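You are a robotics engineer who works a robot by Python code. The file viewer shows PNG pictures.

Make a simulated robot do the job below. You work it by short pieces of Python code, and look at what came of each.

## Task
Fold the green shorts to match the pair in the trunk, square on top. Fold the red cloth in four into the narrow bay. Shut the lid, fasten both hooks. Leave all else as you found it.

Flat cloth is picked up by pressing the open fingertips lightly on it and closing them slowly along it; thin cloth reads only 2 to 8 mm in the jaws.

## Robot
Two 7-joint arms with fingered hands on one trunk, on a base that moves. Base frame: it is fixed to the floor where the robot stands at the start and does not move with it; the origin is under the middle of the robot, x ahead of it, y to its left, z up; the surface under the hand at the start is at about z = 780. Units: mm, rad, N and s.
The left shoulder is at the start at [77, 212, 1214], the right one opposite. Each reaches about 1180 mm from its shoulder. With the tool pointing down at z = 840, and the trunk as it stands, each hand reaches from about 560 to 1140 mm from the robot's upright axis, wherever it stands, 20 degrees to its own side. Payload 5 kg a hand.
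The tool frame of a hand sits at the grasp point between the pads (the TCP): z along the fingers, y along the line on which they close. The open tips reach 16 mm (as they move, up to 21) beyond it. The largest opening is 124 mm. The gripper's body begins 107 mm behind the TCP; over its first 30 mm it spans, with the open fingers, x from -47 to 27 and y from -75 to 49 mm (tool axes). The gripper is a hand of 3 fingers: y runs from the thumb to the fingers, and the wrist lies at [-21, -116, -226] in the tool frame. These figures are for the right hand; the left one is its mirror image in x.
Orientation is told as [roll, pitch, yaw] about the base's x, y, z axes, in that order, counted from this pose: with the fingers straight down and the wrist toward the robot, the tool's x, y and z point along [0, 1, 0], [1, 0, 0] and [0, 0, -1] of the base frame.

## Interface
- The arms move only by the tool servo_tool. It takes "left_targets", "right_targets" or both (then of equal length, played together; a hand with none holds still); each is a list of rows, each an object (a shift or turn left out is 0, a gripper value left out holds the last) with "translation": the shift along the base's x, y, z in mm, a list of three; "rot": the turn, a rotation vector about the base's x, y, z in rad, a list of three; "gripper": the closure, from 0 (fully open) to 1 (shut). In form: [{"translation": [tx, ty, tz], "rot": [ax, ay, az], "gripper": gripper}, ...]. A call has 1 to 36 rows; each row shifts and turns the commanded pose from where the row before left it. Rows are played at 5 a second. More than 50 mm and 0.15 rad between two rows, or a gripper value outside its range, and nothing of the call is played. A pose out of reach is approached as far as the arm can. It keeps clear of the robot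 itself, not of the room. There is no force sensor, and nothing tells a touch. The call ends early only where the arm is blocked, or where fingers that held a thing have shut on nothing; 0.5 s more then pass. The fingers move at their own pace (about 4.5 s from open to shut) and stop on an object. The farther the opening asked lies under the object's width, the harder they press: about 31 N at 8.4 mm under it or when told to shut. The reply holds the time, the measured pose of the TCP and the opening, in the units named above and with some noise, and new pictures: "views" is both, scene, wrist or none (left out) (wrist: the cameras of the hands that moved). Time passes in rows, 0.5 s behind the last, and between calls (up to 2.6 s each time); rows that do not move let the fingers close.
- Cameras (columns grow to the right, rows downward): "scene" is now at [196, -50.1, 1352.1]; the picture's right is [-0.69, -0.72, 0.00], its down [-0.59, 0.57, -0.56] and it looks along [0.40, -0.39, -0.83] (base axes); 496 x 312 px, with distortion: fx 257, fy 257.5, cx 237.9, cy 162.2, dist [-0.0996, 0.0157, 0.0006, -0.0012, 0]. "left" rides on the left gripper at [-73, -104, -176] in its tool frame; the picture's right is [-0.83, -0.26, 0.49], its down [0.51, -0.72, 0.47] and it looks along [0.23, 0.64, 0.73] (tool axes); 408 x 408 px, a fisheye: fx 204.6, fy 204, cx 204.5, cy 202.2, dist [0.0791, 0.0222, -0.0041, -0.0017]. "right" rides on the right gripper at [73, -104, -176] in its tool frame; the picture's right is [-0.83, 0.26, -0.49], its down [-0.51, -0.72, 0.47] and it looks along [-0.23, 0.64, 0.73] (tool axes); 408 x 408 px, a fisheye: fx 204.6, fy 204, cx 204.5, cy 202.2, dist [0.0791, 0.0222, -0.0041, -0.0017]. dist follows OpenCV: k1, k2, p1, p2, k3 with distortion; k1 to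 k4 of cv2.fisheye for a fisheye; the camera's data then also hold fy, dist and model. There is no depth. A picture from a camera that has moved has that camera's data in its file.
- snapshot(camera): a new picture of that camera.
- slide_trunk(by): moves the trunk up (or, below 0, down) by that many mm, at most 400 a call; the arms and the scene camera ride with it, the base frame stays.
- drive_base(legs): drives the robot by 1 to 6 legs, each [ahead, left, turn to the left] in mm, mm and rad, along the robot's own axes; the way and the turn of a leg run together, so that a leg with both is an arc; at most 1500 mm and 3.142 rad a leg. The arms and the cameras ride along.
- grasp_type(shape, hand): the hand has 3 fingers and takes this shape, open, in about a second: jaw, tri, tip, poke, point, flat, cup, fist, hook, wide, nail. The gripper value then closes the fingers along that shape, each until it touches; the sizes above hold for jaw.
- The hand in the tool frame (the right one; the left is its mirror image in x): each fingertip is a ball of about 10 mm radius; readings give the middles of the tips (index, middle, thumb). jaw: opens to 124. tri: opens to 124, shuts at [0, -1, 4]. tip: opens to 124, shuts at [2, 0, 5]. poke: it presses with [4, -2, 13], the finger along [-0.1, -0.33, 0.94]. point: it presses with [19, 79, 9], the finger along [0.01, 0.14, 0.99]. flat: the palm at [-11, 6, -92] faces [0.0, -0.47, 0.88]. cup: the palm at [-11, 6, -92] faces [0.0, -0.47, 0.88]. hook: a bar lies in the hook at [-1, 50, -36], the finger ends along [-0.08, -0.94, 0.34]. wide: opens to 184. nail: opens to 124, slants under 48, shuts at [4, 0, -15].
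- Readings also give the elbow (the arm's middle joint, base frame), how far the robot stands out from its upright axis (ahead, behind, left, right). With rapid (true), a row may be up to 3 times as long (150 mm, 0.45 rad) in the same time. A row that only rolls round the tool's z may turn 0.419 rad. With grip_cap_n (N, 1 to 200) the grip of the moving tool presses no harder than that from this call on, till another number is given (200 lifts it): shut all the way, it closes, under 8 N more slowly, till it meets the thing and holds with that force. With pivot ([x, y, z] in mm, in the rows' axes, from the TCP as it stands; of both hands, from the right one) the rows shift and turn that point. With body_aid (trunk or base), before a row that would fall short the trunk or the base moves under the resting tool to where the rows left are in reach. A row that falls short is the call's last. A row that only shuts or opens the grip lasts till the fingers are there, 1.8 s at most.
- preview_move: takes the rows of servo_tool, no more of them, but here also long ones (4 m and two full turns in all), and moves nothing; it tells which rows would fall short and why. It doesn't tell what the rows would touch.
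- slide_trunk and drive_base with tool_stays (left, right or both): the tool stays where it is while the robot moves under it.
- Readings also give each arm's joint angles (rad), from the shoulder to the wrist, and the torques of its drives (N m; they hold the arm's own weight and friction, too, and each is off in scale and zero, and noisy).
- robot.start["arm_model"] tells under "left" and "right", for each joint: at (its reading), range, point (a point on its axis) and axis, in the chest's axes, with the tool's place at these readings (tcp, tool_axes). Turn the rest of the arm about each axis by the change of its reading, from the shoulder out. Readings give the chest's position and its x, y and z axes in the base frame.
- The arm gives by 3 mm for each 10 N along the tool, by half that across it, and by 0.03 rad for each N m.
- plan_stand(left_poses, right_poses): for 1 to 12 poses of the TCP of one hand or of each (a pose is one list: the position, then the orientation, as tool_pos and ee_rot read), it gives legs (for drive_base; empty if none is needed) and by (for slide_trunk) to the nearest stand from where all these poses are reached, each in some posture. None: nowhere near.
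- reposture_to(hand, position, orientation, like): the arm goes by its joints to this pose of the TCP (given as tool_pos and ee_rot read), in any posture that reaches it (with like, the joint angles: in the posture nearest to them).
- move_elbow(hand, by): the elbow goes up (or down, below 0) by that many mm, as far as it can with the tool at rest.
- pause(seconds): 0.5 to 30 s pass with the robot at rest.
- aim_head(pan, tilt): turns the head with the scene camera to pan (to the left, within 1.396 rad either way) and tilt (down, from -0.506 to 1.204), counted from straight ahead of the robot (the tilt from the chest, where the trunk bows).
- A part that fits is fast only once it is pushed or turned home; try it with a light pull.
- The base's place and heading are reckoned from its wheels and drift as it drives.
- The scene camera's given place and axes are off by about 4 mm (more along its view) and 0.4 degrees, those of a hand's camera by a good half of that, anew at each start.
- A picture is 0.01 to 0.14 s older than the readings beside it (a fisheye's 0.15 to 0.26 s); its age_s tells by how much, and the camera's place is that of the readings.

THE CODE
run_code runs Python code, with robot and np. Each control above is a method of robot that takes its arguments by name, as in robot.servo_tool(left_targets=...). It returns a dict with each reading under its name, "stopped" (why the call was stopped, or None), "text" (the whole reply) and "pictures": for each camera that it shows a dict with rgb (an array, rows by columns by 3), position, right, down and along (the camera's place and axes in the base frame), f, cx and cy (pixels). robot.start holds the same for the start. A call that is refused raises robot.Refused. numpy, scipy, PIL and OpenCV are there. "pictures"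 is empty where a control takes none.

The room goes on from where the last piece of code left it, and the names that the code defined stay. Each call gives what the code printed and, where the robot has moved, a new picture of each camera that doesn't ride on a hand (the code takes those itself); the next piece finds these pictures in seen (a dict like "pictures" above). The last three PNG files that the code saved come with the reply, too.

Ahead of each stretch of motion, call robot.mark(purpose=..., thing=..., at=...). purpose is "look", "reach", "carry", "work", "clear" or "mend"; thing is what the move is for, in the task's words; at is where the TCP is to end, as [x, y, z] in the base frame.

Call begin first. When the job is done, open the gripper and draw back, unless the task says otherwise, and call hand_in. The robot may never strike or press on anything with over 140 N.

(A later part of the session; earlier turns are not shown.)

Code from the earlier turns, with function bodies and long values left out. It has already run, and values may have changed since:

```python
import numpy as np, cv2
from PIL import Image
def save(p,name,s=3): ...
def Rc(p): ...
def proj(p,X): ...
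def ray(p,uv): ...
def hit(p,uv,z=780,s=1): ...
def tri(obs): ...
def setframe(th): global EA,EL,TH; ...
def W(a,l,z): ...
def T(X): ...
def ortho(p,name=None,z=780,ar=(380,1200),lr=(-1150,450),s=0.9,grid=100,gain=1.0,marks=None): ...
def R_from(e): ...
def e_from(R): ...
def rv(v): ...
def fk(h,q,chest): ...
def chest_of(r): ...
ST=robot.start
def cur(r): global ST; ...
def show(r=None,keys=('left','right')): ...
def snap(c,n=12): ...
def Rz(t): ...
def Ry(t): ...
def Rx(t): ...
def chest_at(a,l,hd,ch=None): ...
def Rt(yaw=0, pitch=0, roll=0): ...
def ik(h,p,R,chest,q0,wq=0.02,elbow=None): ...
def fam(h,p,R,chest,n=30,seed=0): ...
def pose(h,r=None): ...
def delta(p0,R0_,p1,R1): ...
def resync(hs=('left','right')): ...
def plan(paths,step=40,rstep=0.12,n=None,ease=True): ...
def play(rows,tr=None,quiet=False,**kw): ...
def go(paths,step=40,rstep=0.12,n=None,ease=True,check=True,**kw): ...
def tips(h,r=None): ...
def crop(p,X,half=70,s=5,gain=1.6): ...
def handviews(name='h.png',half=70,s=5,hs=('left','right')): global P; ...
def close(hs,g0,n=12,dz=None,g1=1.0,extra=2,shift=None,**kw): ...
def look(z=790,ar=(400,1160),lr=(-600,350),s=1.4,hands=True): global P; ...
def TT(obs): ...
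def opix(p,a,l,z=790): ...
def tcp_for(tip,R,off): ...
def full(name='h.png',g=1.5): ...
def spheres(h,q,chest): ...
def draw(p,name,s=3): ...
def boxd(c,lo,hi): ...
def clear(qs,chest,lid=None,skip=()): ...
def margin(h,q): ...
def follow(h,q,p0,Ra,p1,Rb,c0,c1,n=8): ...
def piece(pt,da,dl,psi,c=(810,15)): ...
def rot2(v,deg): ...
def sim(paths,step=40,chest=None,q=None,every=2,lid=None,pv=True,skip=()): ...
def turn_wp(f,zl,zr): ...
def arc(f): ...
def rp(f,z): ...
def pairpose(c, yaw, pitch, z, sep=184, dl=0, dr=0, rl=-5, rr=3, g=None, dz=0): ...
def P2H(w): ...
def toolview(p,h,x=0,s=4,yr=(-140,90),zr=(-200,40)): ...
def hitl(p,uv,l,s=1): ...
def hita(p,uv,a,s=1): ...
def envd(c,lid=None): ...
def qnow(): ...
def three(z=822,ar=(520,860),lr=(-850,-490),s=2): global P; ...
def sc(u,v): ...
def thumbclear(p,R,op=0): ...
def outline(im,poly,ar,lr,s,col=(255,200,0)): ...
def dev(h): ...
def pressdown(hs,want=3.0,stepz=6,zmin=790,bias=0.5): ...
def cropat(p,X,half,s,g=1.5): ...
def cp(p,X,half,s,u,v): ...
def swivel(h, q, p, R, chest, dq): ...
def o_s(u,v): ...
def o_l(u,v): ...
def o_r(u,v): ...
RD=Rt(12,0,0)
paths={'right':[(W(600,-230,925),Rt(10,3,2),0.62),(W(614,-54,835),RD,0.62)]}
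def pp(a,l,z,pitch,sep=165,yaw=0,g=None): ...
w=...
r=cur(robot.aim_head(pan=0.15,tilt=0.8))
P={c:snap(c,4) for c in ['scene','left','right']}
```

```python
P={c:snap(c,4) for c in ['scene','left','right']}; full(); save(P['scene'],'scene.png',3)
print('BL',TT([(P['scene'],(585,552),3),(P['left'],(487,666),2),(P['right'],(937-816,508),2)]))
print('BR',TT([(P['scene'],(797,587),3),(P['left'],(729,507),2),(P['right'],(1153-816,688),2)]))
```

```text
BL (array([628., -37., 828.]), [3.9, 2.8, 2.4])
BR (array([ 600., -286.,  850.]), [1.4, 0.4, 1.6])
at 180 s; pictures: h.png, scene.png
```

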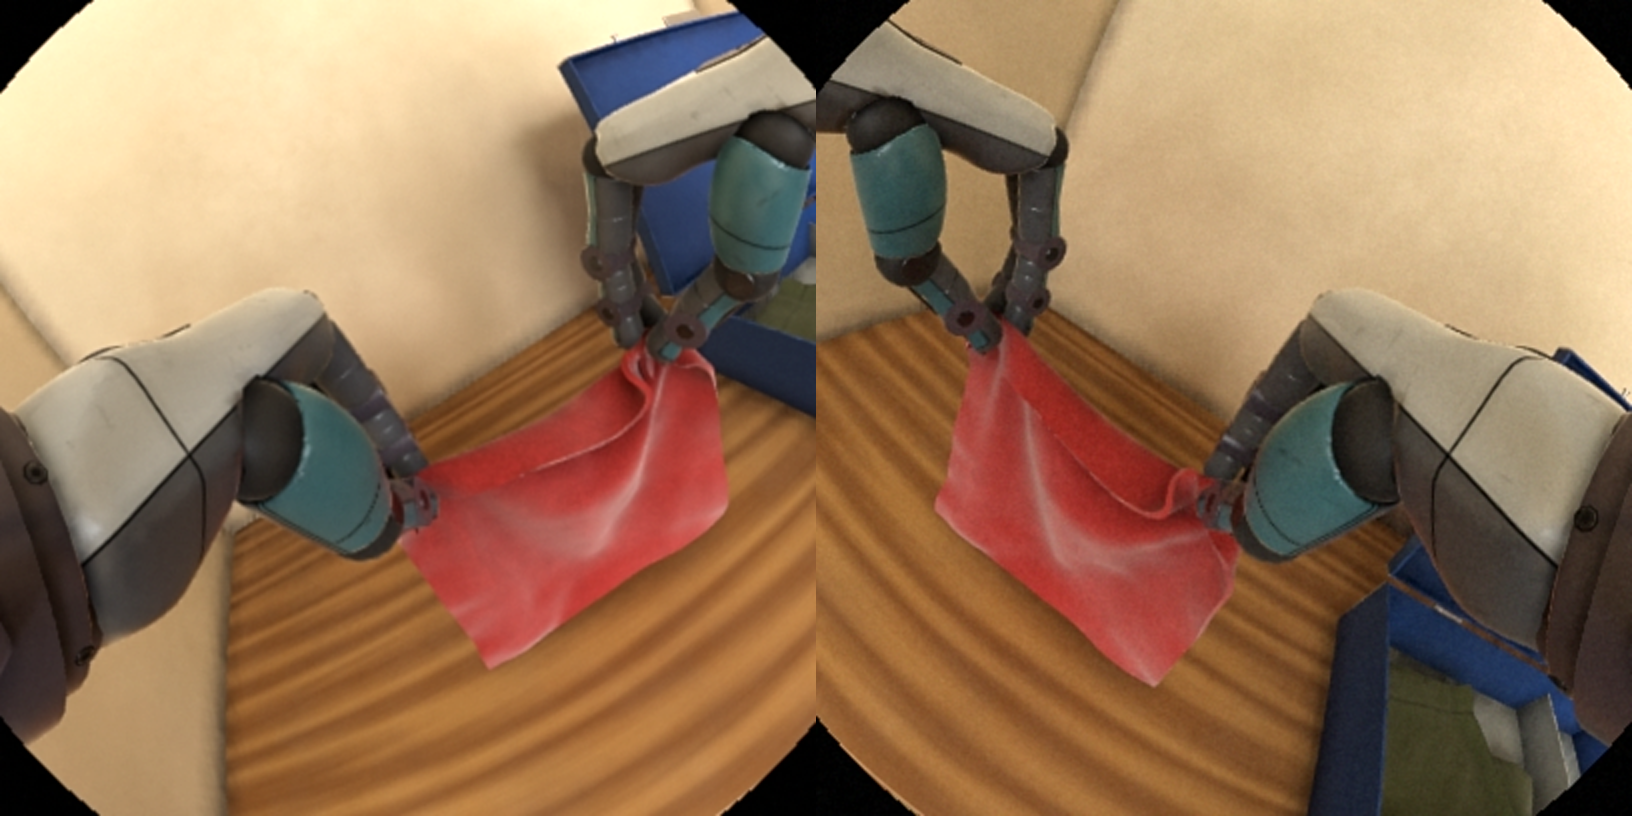

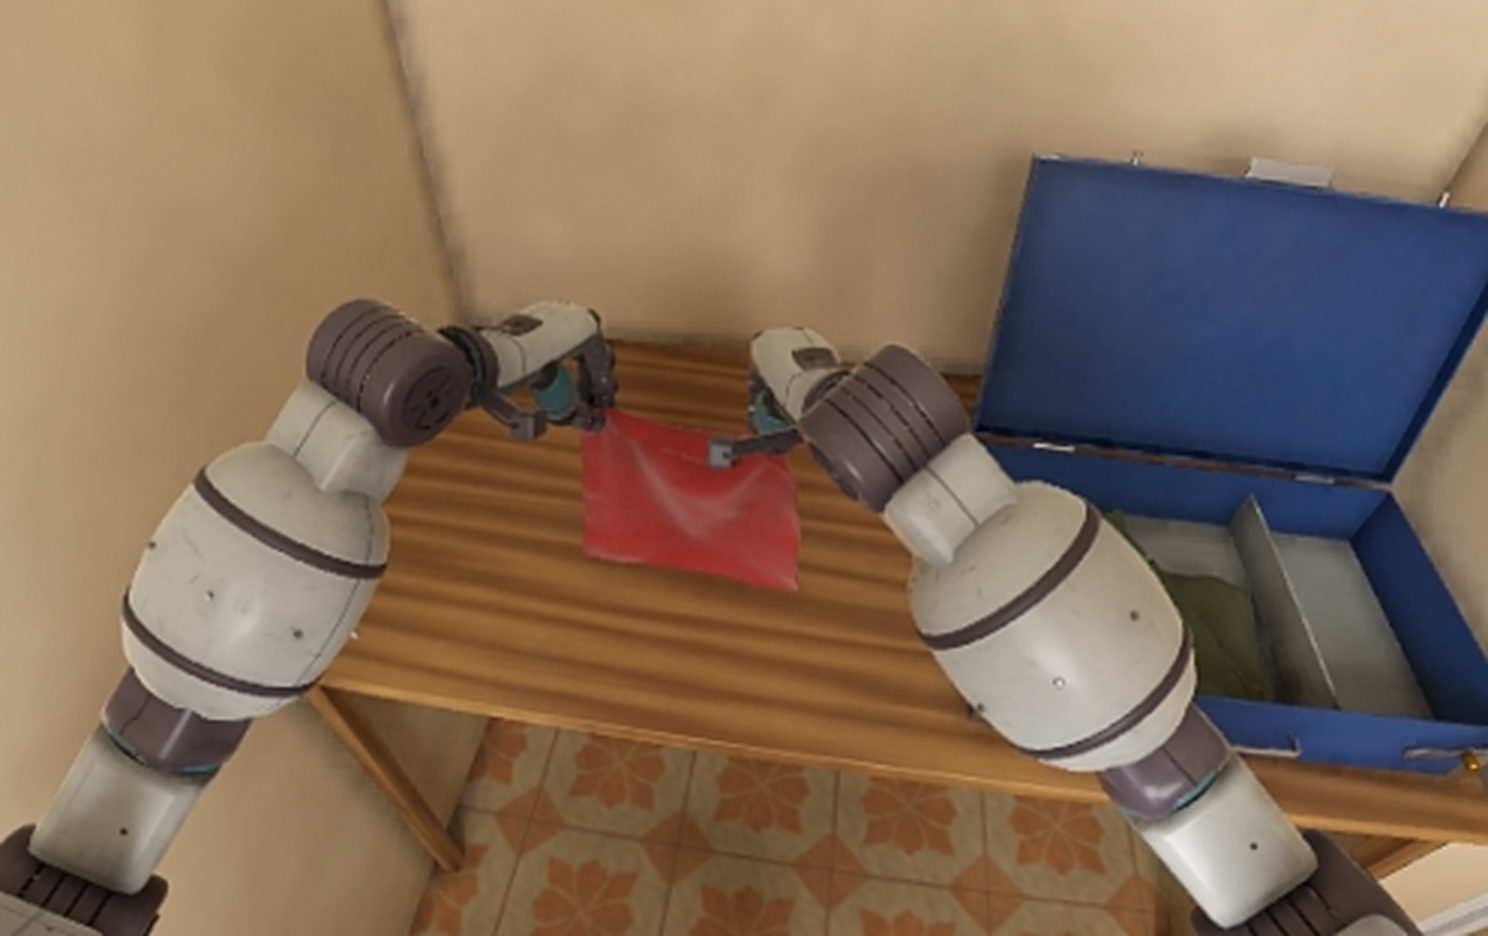

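```python
w=[pp(575,-185,1015,16,sep=174),pp(590,-190,985,14,sep=177),pp(660,-190,925,10,sep=177),pp(735,-190,872,4,sep=177),pp(805,-190,845,0,sep=177)]
qs=sim(P2H(w),pv=False,every=3)
robot.mark(purpose='work',thing='red cloth',at=list(w[-1][1][0]))
r=go(P2H(w),step=22)
if r['stopped']: resync()
def lookc(ar=(520,880),lr=(-370,-10),z=786,s=2,cams=('left','right')):
    global P
    P={c:snap(c,6) for c in ['scene','left','right']}; full()
    Image.fromarray(np.hstack([ortho(P[c],None,z=z,ar=ar,lr=lr,s=s,grid=50,gain=1.5) for c in cams])).save('o1.png')
lookc()
```

```text
2  l [ 583 -100  996] e0 m(0.36, 4) el[ 86 181 981] r [ 583 -276  996] e0 m(0.4, 4) el[ 208 -697  999] [(66, 'el-lwall'), (183, 'fa-tf'), (101, 'hd-hd')]
5  l [ 663 -101  923] e0 m(0.67, 4) el[134 109 959] r [ 663 -278  923] e0 m(0.7, 4) el[ 229 -663  997] [(138, 'el-lwall'), (119, 'fa-tf'), (97, 'hd-hd')]
8  l [ 753 -102  863] e0 m(0.7, 2) el[216  58 981] r [ 753 -279  863] e0 m(0.69, 2) el[ 284 -611 1021] [(119, 'hd-table'), (81, 'fa-tl'), (88, 'hd-hd')]
10  l [ 805 -102  845] e0 m(0.63, 2) el[ 266   24 1007] r [ 805 -278  845] e0 m(0.61, 2) el[ 320 -573 1046] [(99, 'hd-table'), (87, 'fa-tl'), (84, 'hd-hd')]
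t 184.1 stopped None base [-177.7, -234.7, -0.47] chest [-182.0, -231.9, 1370.2] travel [-549.0, 14.0]
left T [ 804.  -102.3  844.3] rot [-0.122, 0.005, -0.698] w 0.5 elbow [ 272.   66. 1026.] q [0.841, 0.332, -0.442, 1.215, 0.6, -1.086, 0.08] tq [41.51, 9.02, 11.89, 17.1, 0.21, 1.15, 0.12]
right T [ 804.5 -277.7  845.4] rot [0.129, -0.005, -0.275] w 2.4 elbow [ 321. -578. 1048.] q [0.953, 0.22, -0.763, 1.182, 0.496, -1.03, 0.449] tq [39.97, 0.01, 14.93, 13.64, -0.37, 1.21, 0.12]
  left meas-cmd [-1.  -0.8 -0.7] [0.003 0.004 0.   ] tips [[-4.2, 12.8, 4.5], [14.8, 5.3, 4.1], [-1.1, -8.1, 2.1]]
  right meas-cmd [-0.5  0.8  0.4] [ 0.005 -0.007  0.004] tips [[3.6, 12.8, 5.7], [-16.3, 6.8, 2.8], [-0.2, -6.9, 1.7]]
at 184 s; pictures: scene, h.png, o1.png
```

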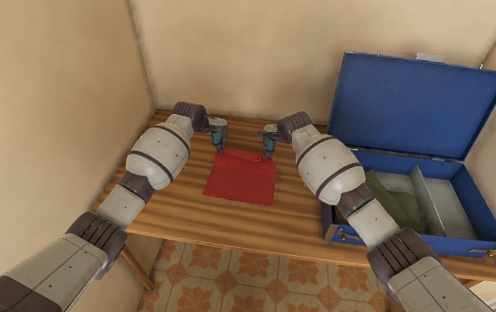

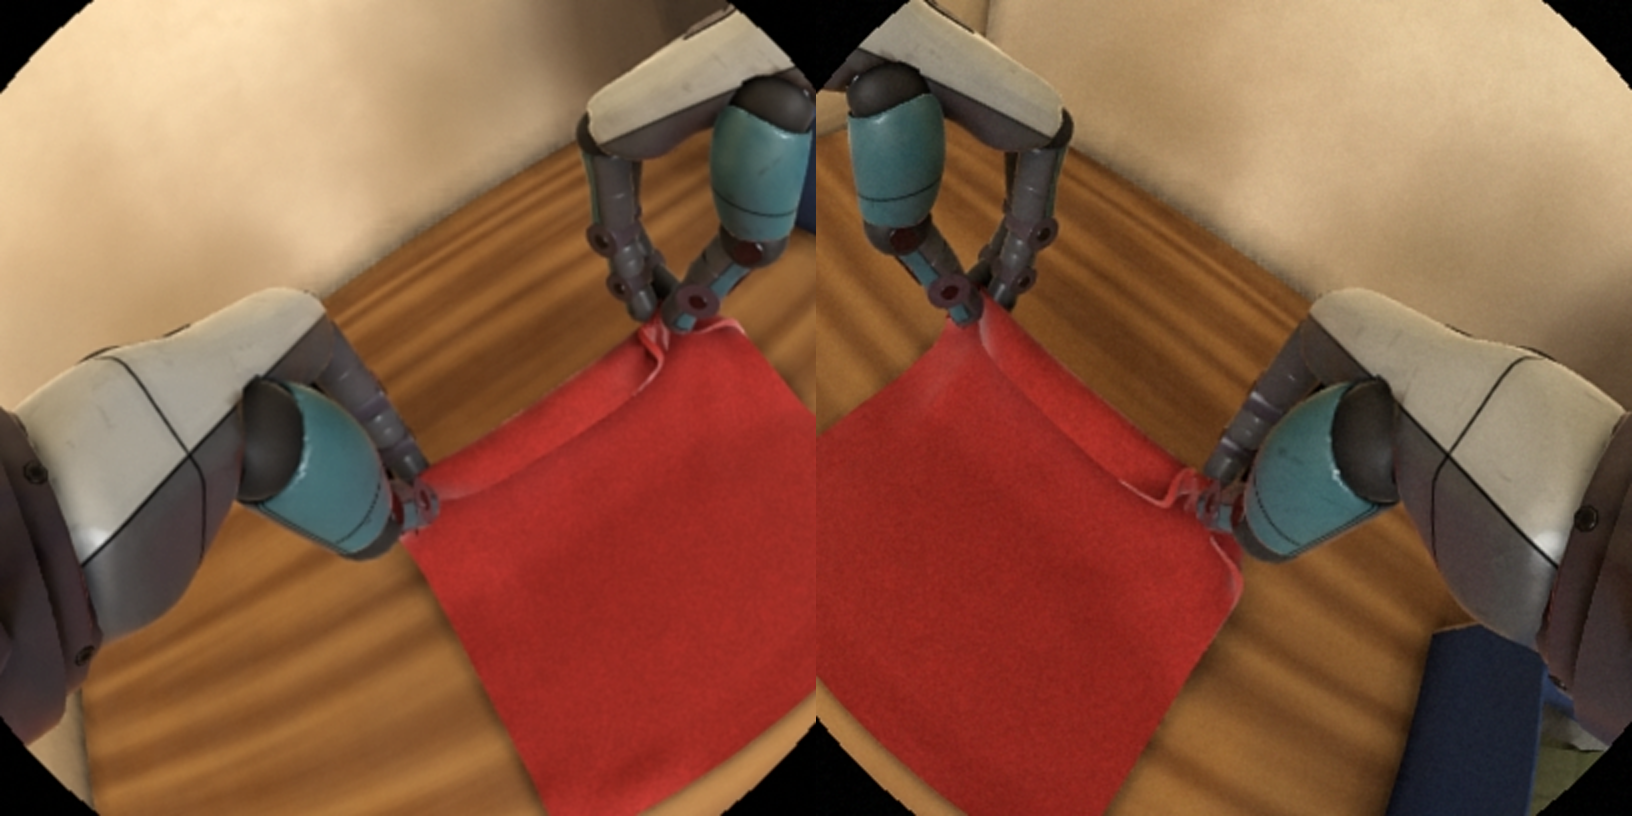

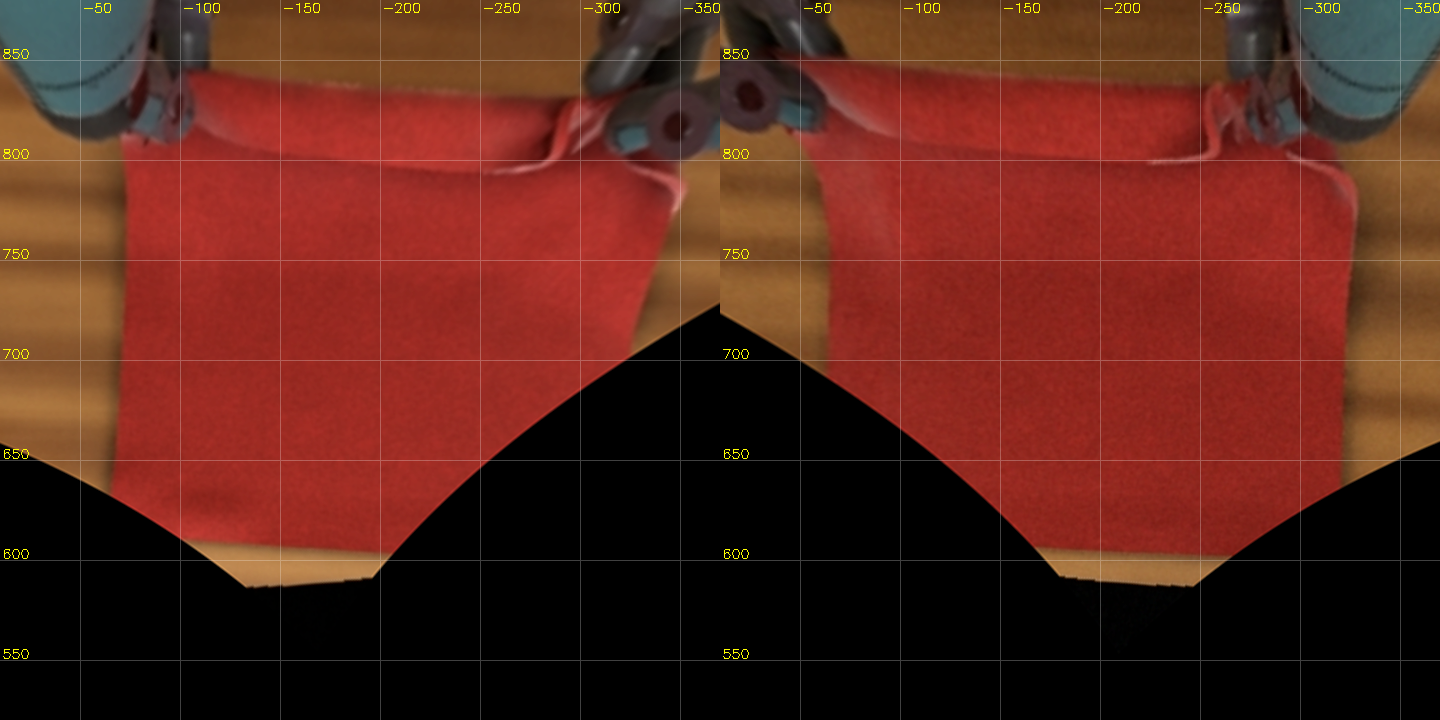

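```python
import inspect
show()
three()
```

```text
t 184.1 stopped None base [-177.7, -234.7, -0.47] chest [-182.0, -231.9, 1370.2] travel [-549.0, 14.0]
left T [ 804.  -102.3  844.3] rot [-0.122, 0.005, -0.698] w 0.5 elbow [ 272.   66. 1026.] q [0.841, 0.332, -0.442, 1.215, 0.6, -1.086, 0.08] tq [41.51, 9.02, 11.89, 17.1, 0.21, 1.15, 0.12]
right T [ 804.5 -277.7  845.4] rot [0.129, -0.005, -0.275] w 2.4 elbow [ 321. -578. 1048.] q [0.953, 0.22, -0.763, 1.182, 0.496, -1.03, 0.449] tq [39.97, 0.01, 14.93, 13.64, -0.37, 1.21, 0.12]
at 184 s; pictures: h.png, scene.png
```

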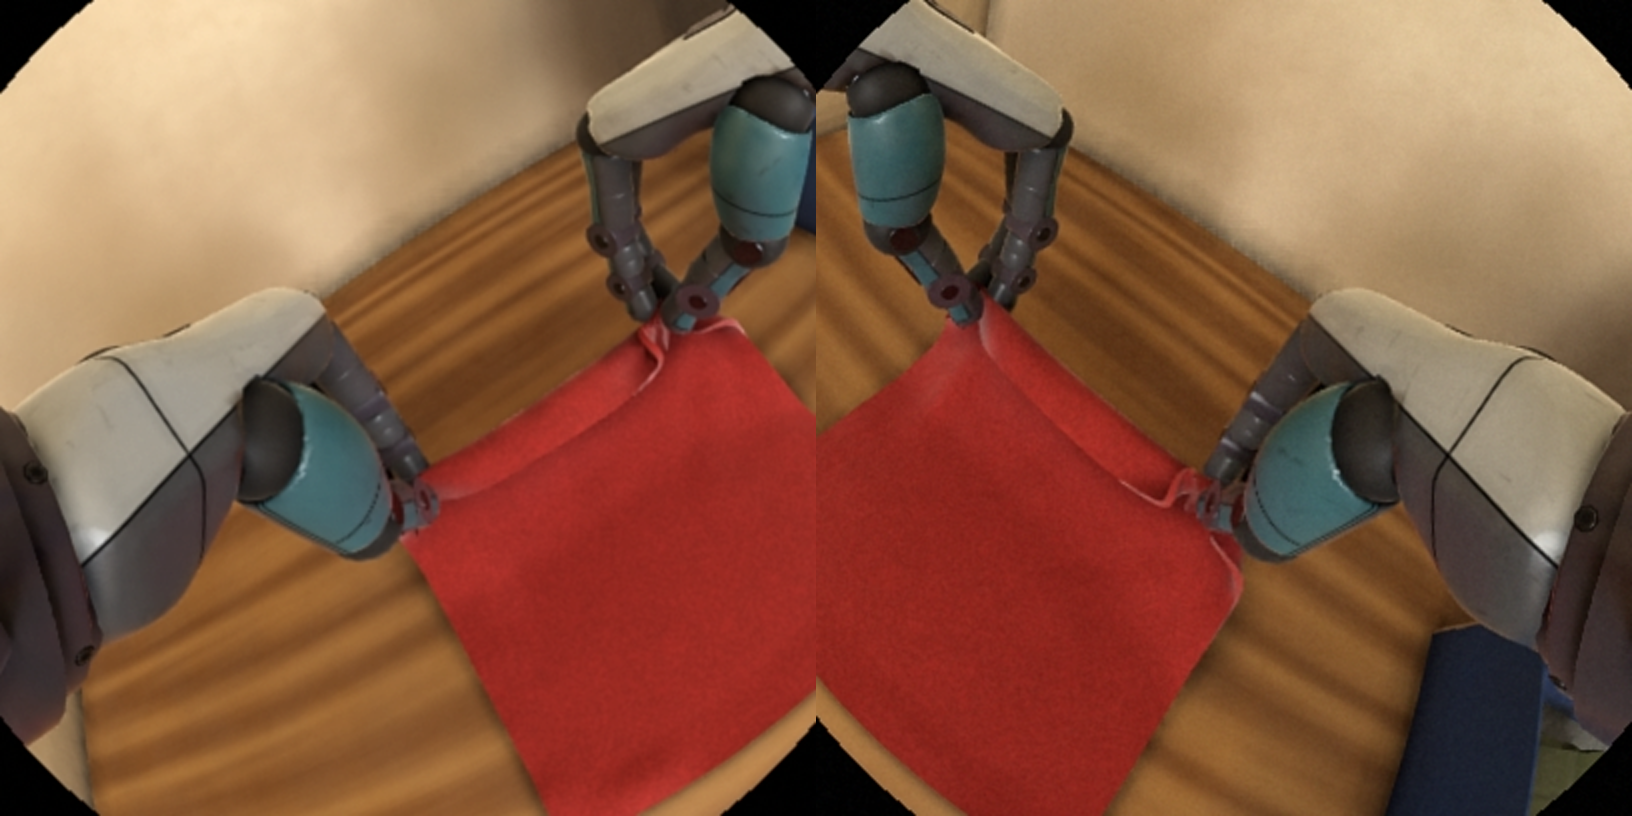

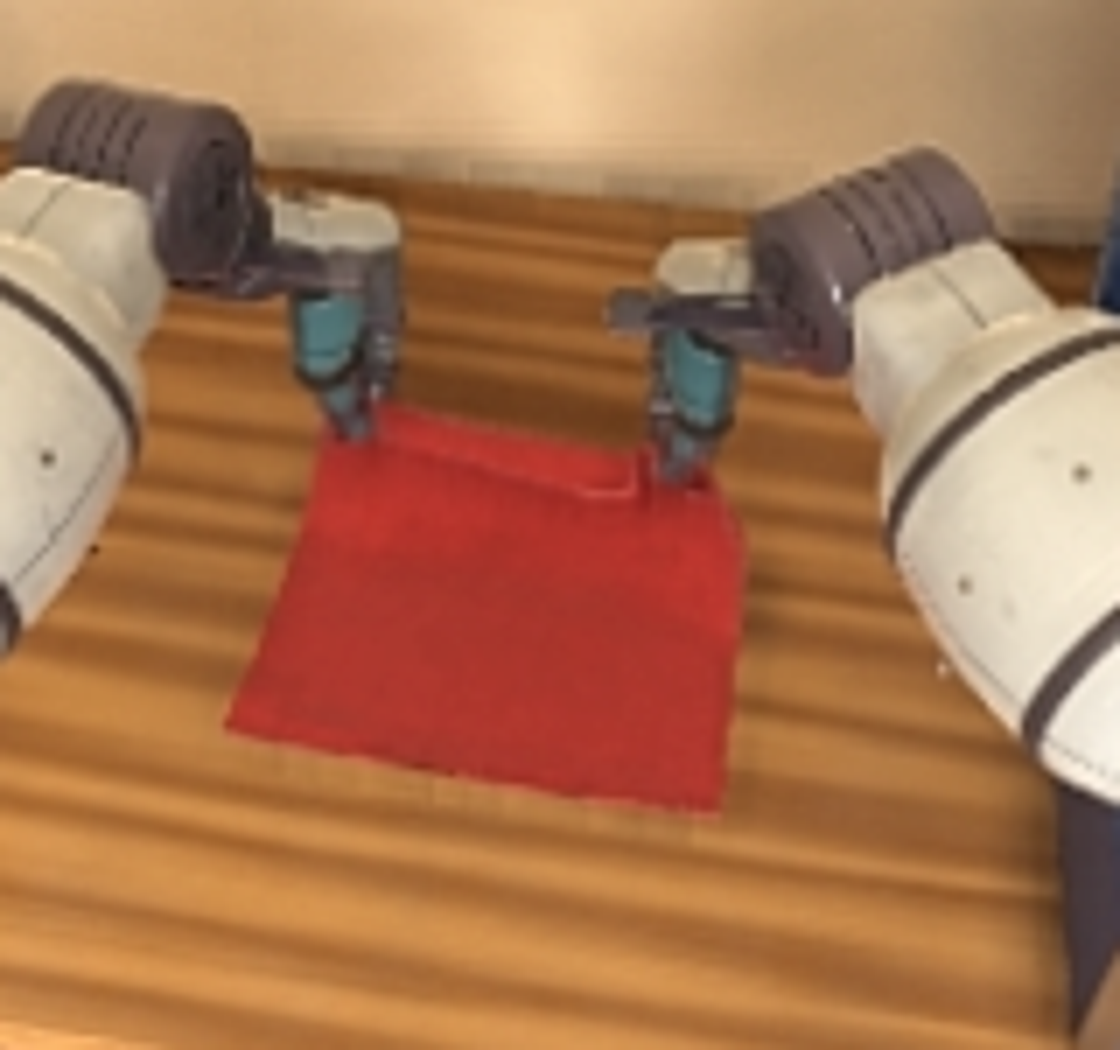

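```python
lookc(ar=(560,880),lr=(-370,-10),z=784,s=2,cams=('left','right','scene'))
w=[pp(750,-192,882,0,sep=177),pp(705,-194,880,0,sep=177),pp(660,-196,858,0,sep=177),pp(622,-197,835,0,sep=177),pp(637,-196,812,0,sep=177)]
sim(P2H(w),step=25)
```

```text
1  l [ 777 -102  872] e0 m(0.78, 2) el[ 254   89 1021] r [ 777 -279  872] e0 m(0.65, 2) el[ 306 -591 1036] [(126, 'hd-table'), (97, 'fa-tl'), (84, 'hd-hd')]
3  l [ 735 -104  882] e0 m(0.81, 6) el[ 223  109 1008] r [ 735 -281  882] e0 m(0.7, 2) el[ 285 -616 1023] [(136, 'hd-table'), (96, 'fa-tl'), (84, 'hd-hd')]
5  l [ 689 -106  875] e0 m(0.77, 6) el[184 113 985] r [ 689 -283  875] e0 m(0.75, 2) el[ 257 -637 1007] [(130, 'hd-table'), (92, 'fa-tf'), (84, 'hd-hd')]
7  l [ 646 -108  852] e0 m(0.77, 4) el[141 116 965] r [ 646 -285  852] e0 m(0.77, 2) el[ 221 -649  985] [(106, 'hd-table'), (84, 'fa-tf'), (84, 'hd-hd')]
9  l [ 627 -108  823] e0 m(0.77, 4) el[116 112 953] r [ 627 -285  823] e0 m(0.77, 2) el[ 200 -650  972] [(77, 'hd-table'), (72, 'fa-tf'), (84, 'hd-hd')]
10  l [ 637 -107  812] e0 m(0.81, 4) el[123 108 954] r [ 637 -285  812] e0 m(0.76, 2) el[ 203 -644  972] [(66, 'hd-table'), (63, 'fa-tf'), (84, 'hd-hd')]
['every row is in reach', 'left fingertips at the last pose, as now bent (base frame): [[518.0, -406.0, 807.0], [525.0, -387.0, 806.0], [504.0, -391.0, 810.0]]', 'right fingertips at the last pose, as now bent (base frame): [[443.0, -549.0, 808.0], [431.0, -566.0, 808.0], [422.0, -547.0, 811.0]]']
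at 184 s; pictures: scene, h.png
```

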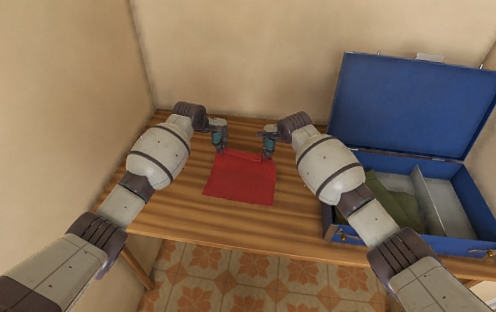

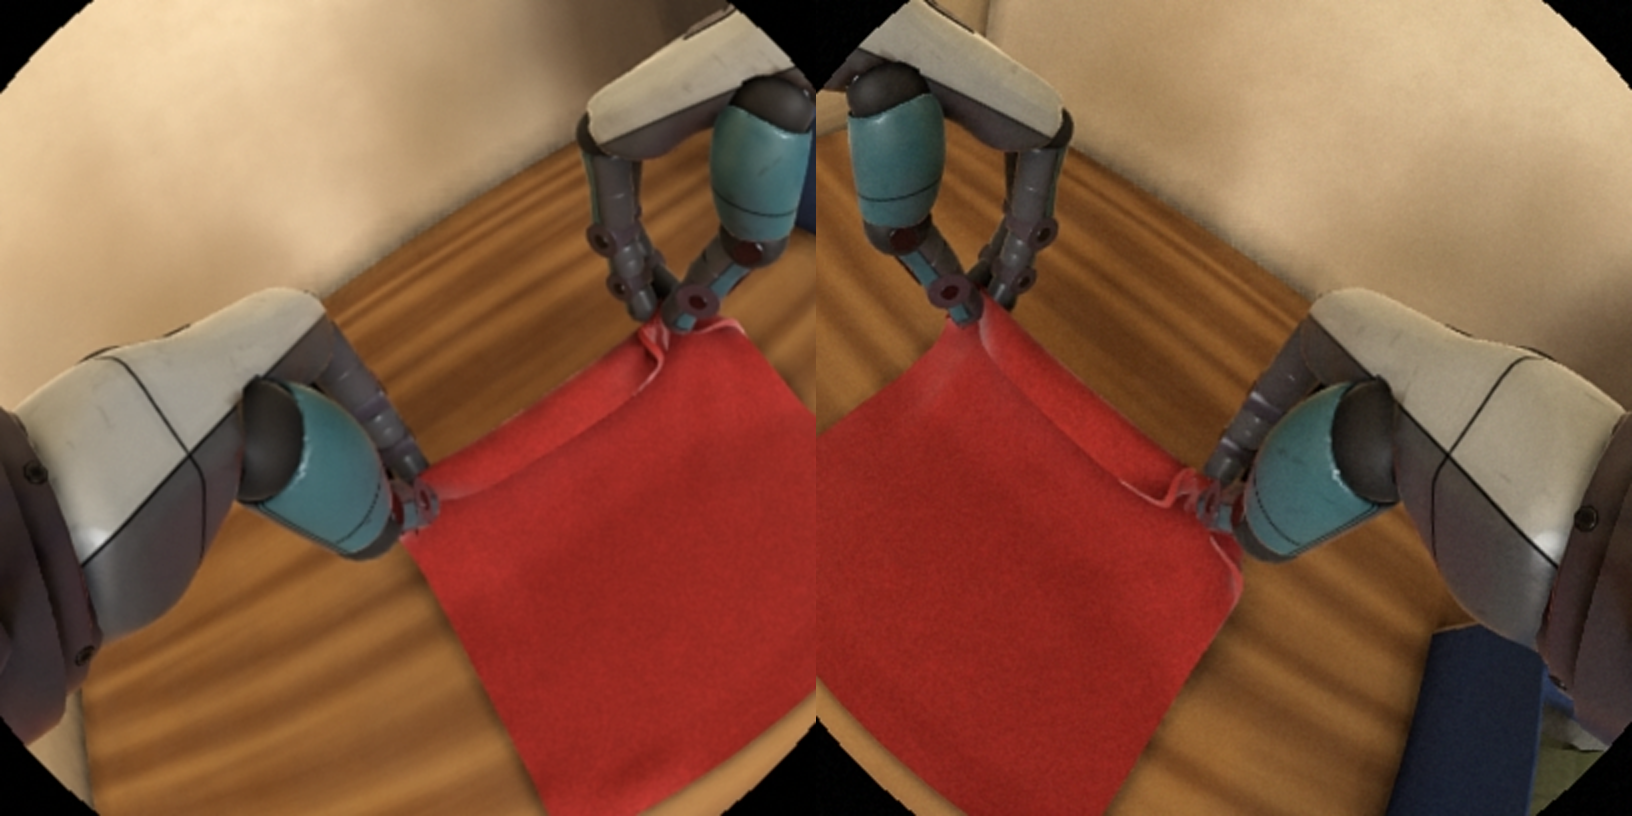

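View o1.png

```text
The path o1.png is not an absolute path, it should start with `/`. Maybe you meant /o1.png?
```

```python
import os; print(os.getcwd())
Image.fromarray(np.hstack([ortho(P[c],None,z=784,ar=(560,880),lr=(-370,-10),s=1.6,grid=50,gain=1.5) for c in ('left','right','scene')])).save('o2.png')
```

```text
/workdir/runs/start0
at 184 s; pictures: o2.png
```

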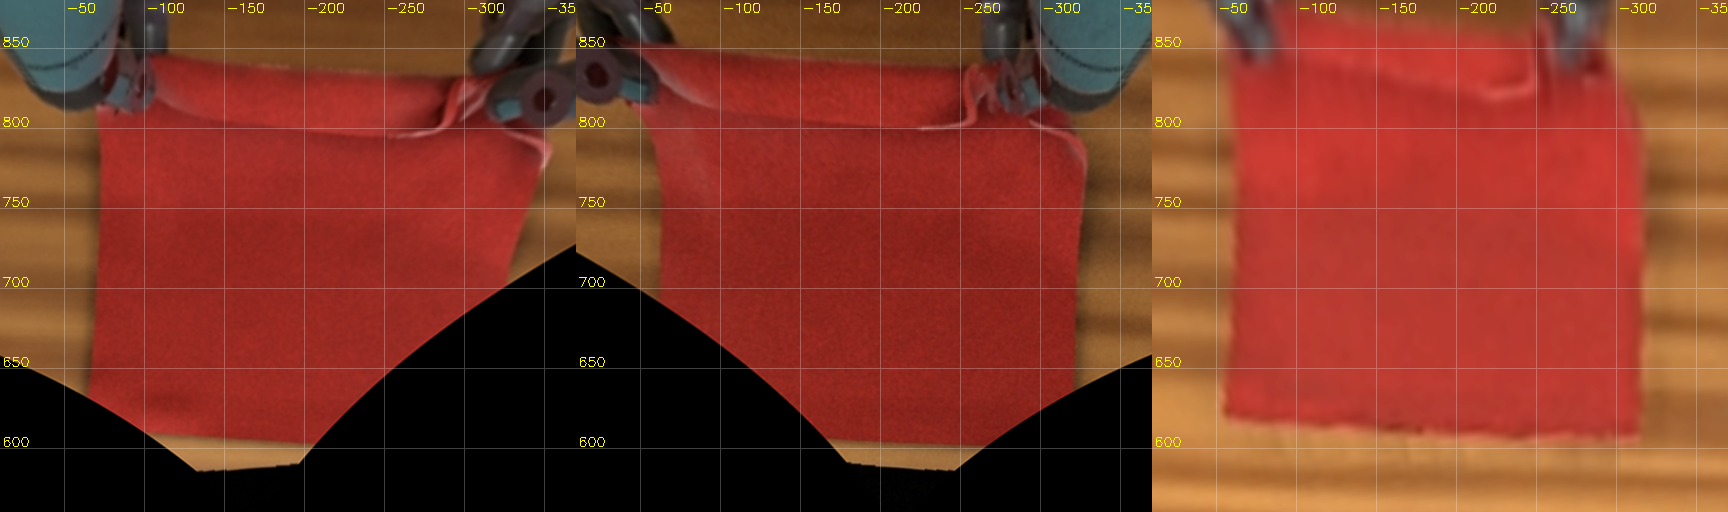

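```python
robot.mark(purpose='work',thing='red cloth: first fold',at=[float(x) for x in W(640,-186,815)])
w=[pp(752,-189,880,0,sep=177),pp(705,-187,878,-2,sep=177),pp(660,-186,858,-5,sep=177),pp(638,-186,842,-7,sep=177)]
go(P2H(w),step=22)
lookc(ar=(540,800),lr=(-370,-10),z=786,s=1.6,cams=('left','right','scene'))
Image.fromarray(np.clip(P['scene']['rgb'][110:240,170:320]*1.3,0,255).astype(np.uint8)).resize((150*7,130*7),Image.BICUBIC).save('scene2.png')
```

```text
t 186.7 stopped None base [-177.6, -234.7, -0.47] chest [-181.5, -232.0, 1370.2] travel [-549.0, 14.0]
left T [637.8 -97.4 842.1] rot [-0.119, 0.119, -0.691] w 0.5 elbow [159. 130. 980.] q [0.569, 0.475, -0.412, 1.695, 0.574, -1.318, 0.274] tq [31.81, 11.47, 12.97, 14.64, 0.16, 0.65, 0.17]
right T [ 638.4 -273.4  842.6] rot [0.127, 0.116, -0.276] w 2.2 elbow [ 243. -639.  996.] q [0.756, 0.349, -0.787, 1.648, 0.449, -1.312, 0.641] tq [31.75, 1.27, 15.63, 13.07, -0.55, 0.77, 0.11]
  left meas-cmd [-0.2  0.1  0.1] [ 0.    -0.004  0.007] tips [[-4.2, 12.8, 4.5], [14.8, 5.3, 4.1], [-1.1, -8.1, 2.1]]
  right meas-cmd [0.4 1.1 0.6] [ 0.003 -0.007  0.003] tips [[3.6, 12.8, 5.7], [-16.3, 6.8, 2.8], [-0.8, -8.3, 2.5]]
at 187 s; pictures: scene, h.png, o1.png, scene2.png
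```

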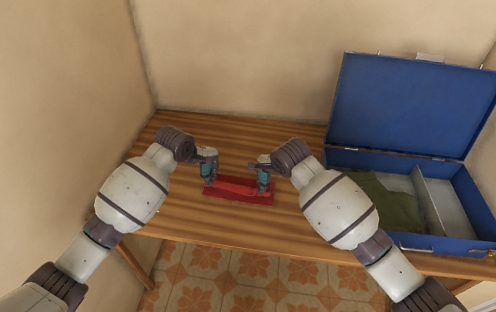

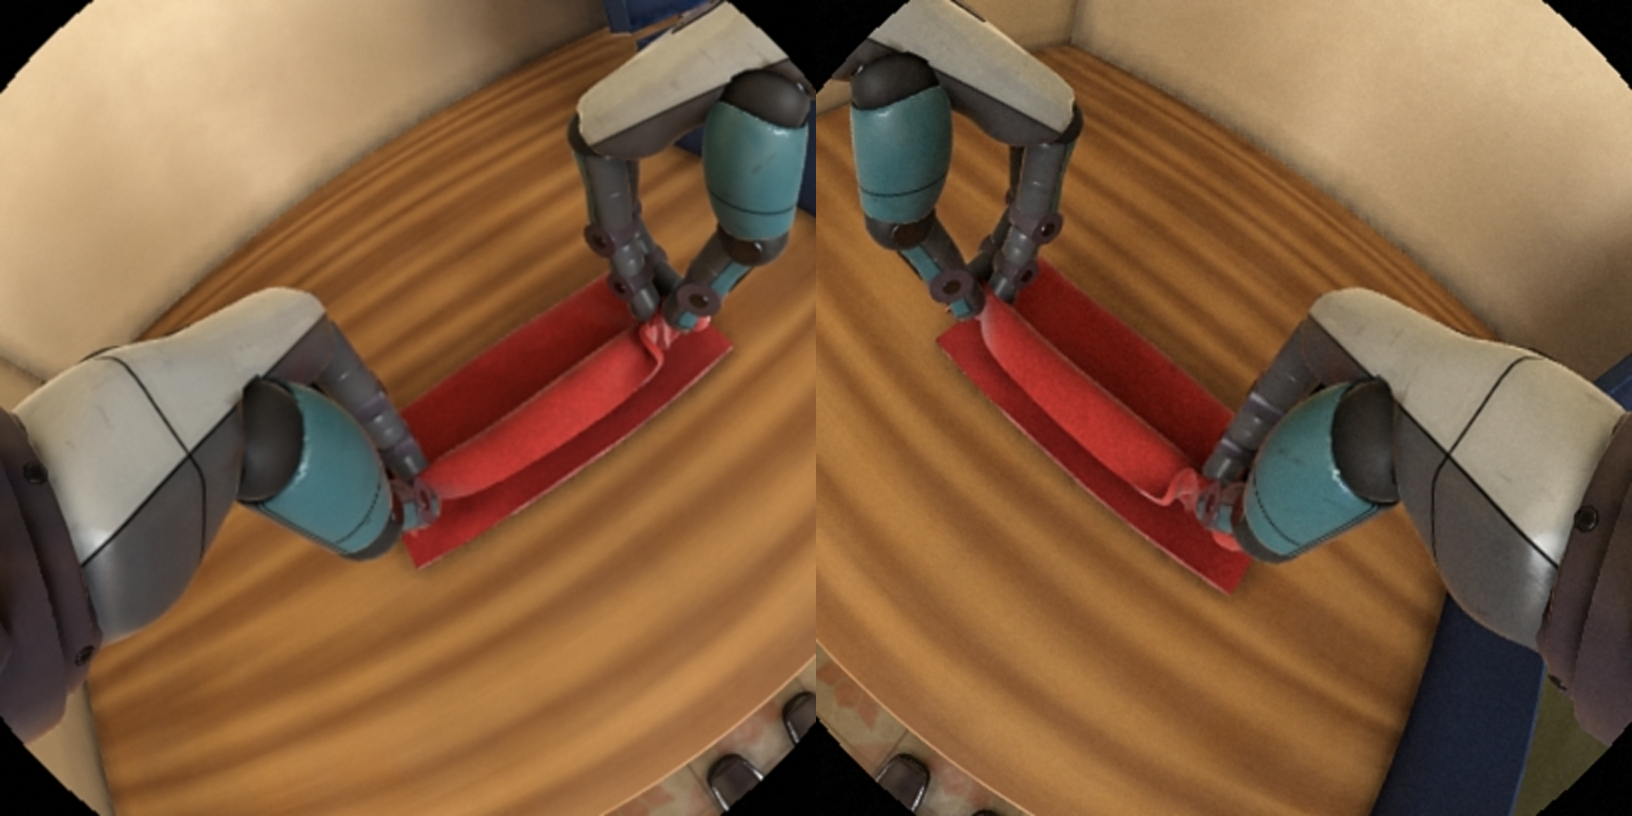

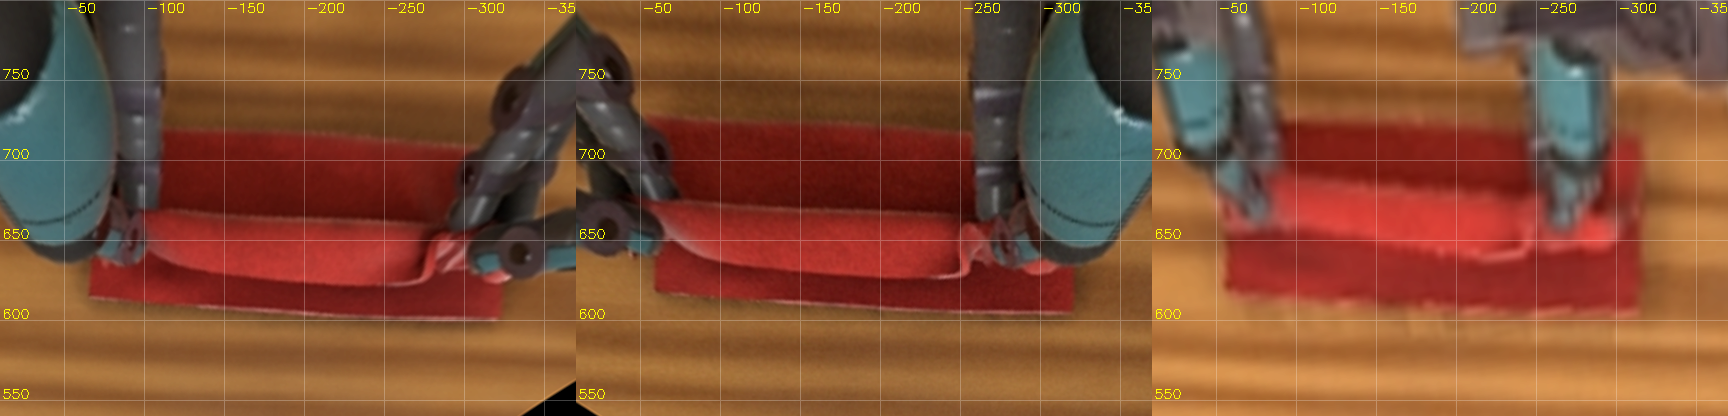

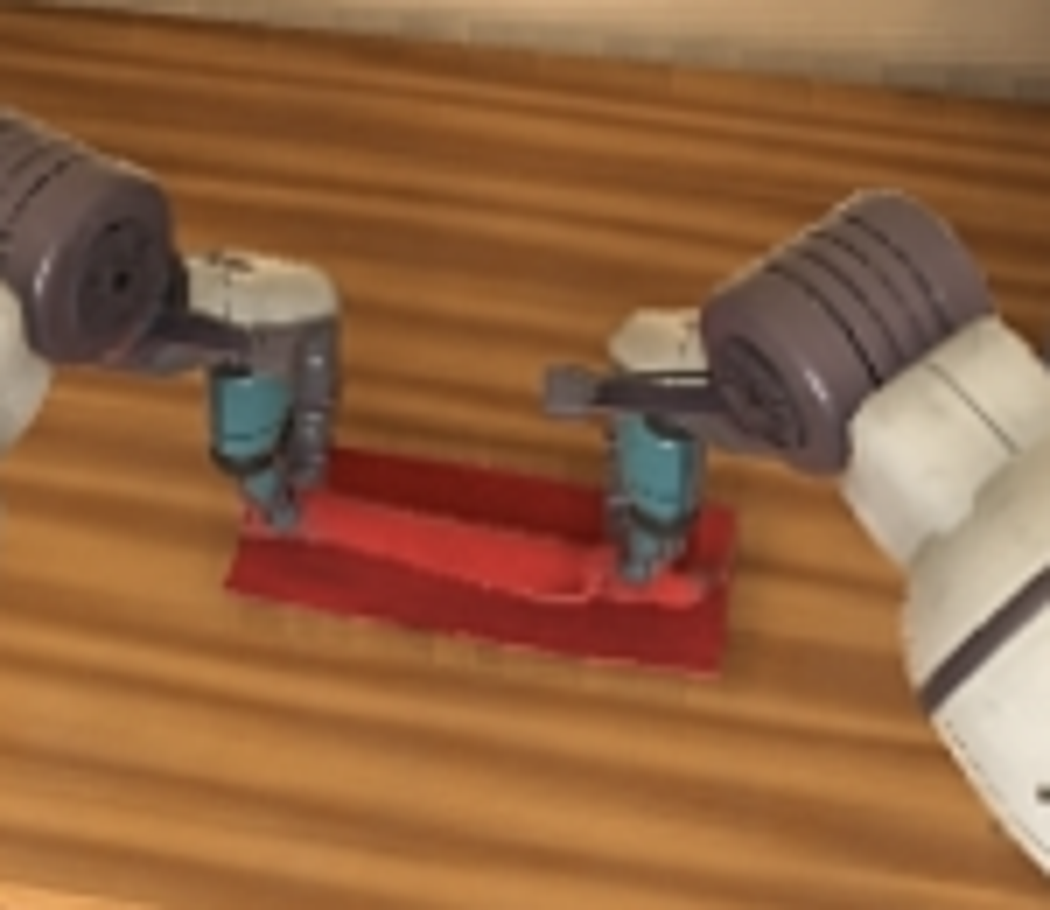

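```python
w=[pp(652,-186,840,-7,sep=177),pp(659,-186,828,-7,sep=177)]
go(P2H(w),step=10)
lookc(ar=(540,800),lr=(-370,-10),z=786,s=1.6,cams=('left','right','scene'))
Image.fromarray(np.clip(P['scene']['rgb'][110:240,170:320]*1.3,0,255).astype(np.uint8)).resize((150*7,130*7),Image.BICUBIC).save('scene2.png')
```

```text
t 188.0 stopped None base [-177.6, -234.7, -0.47] chest [-181.5, -232.0, 1370.3] travel [-549.0, 14.0]
left T [658.9 -97.8 828.4] rot [-0.119, 0.119, -0.691] w 0.5 elbow [173. 119. 982.] q [0.602, 0.45, -0.424, 1.614, 0.572, -1.283, 0.246] tq [32.12, 11.59, 12.23, 15.31, -0.07, 0.83, 0.16]
right T [ 659.2 -273.6  828.5] rot [0.127, 0.118, -0.276] w 2.2 elbow [ 253. -631. 1002.] q [0.78, 0.335, -0.799, 1.567, 0.461, -1.265, 0.618] tq [31.35, 0.98, 16.4, 13.25, -0.52, 0.86, -0.06]
  left meas-cmd [-0.1 -0.3  0.4] [ 0.    -0.004  0.007] tips [[-4.2, 12.8, 4.5], [14.8, 5.3, 4.1], [-1.1, -8.1, 2.1]]
  right meas-cmd [0.2 0.9 0.5] [ 0.003 -0.005  0.003] tips [[3.6, 12.8, 5.7], [-16.3, 6.8, 2.8], [-0.8, -8.3, 2.5]]
at 188 s; pictures: scene, h.png, o1.png, scene2.png
```

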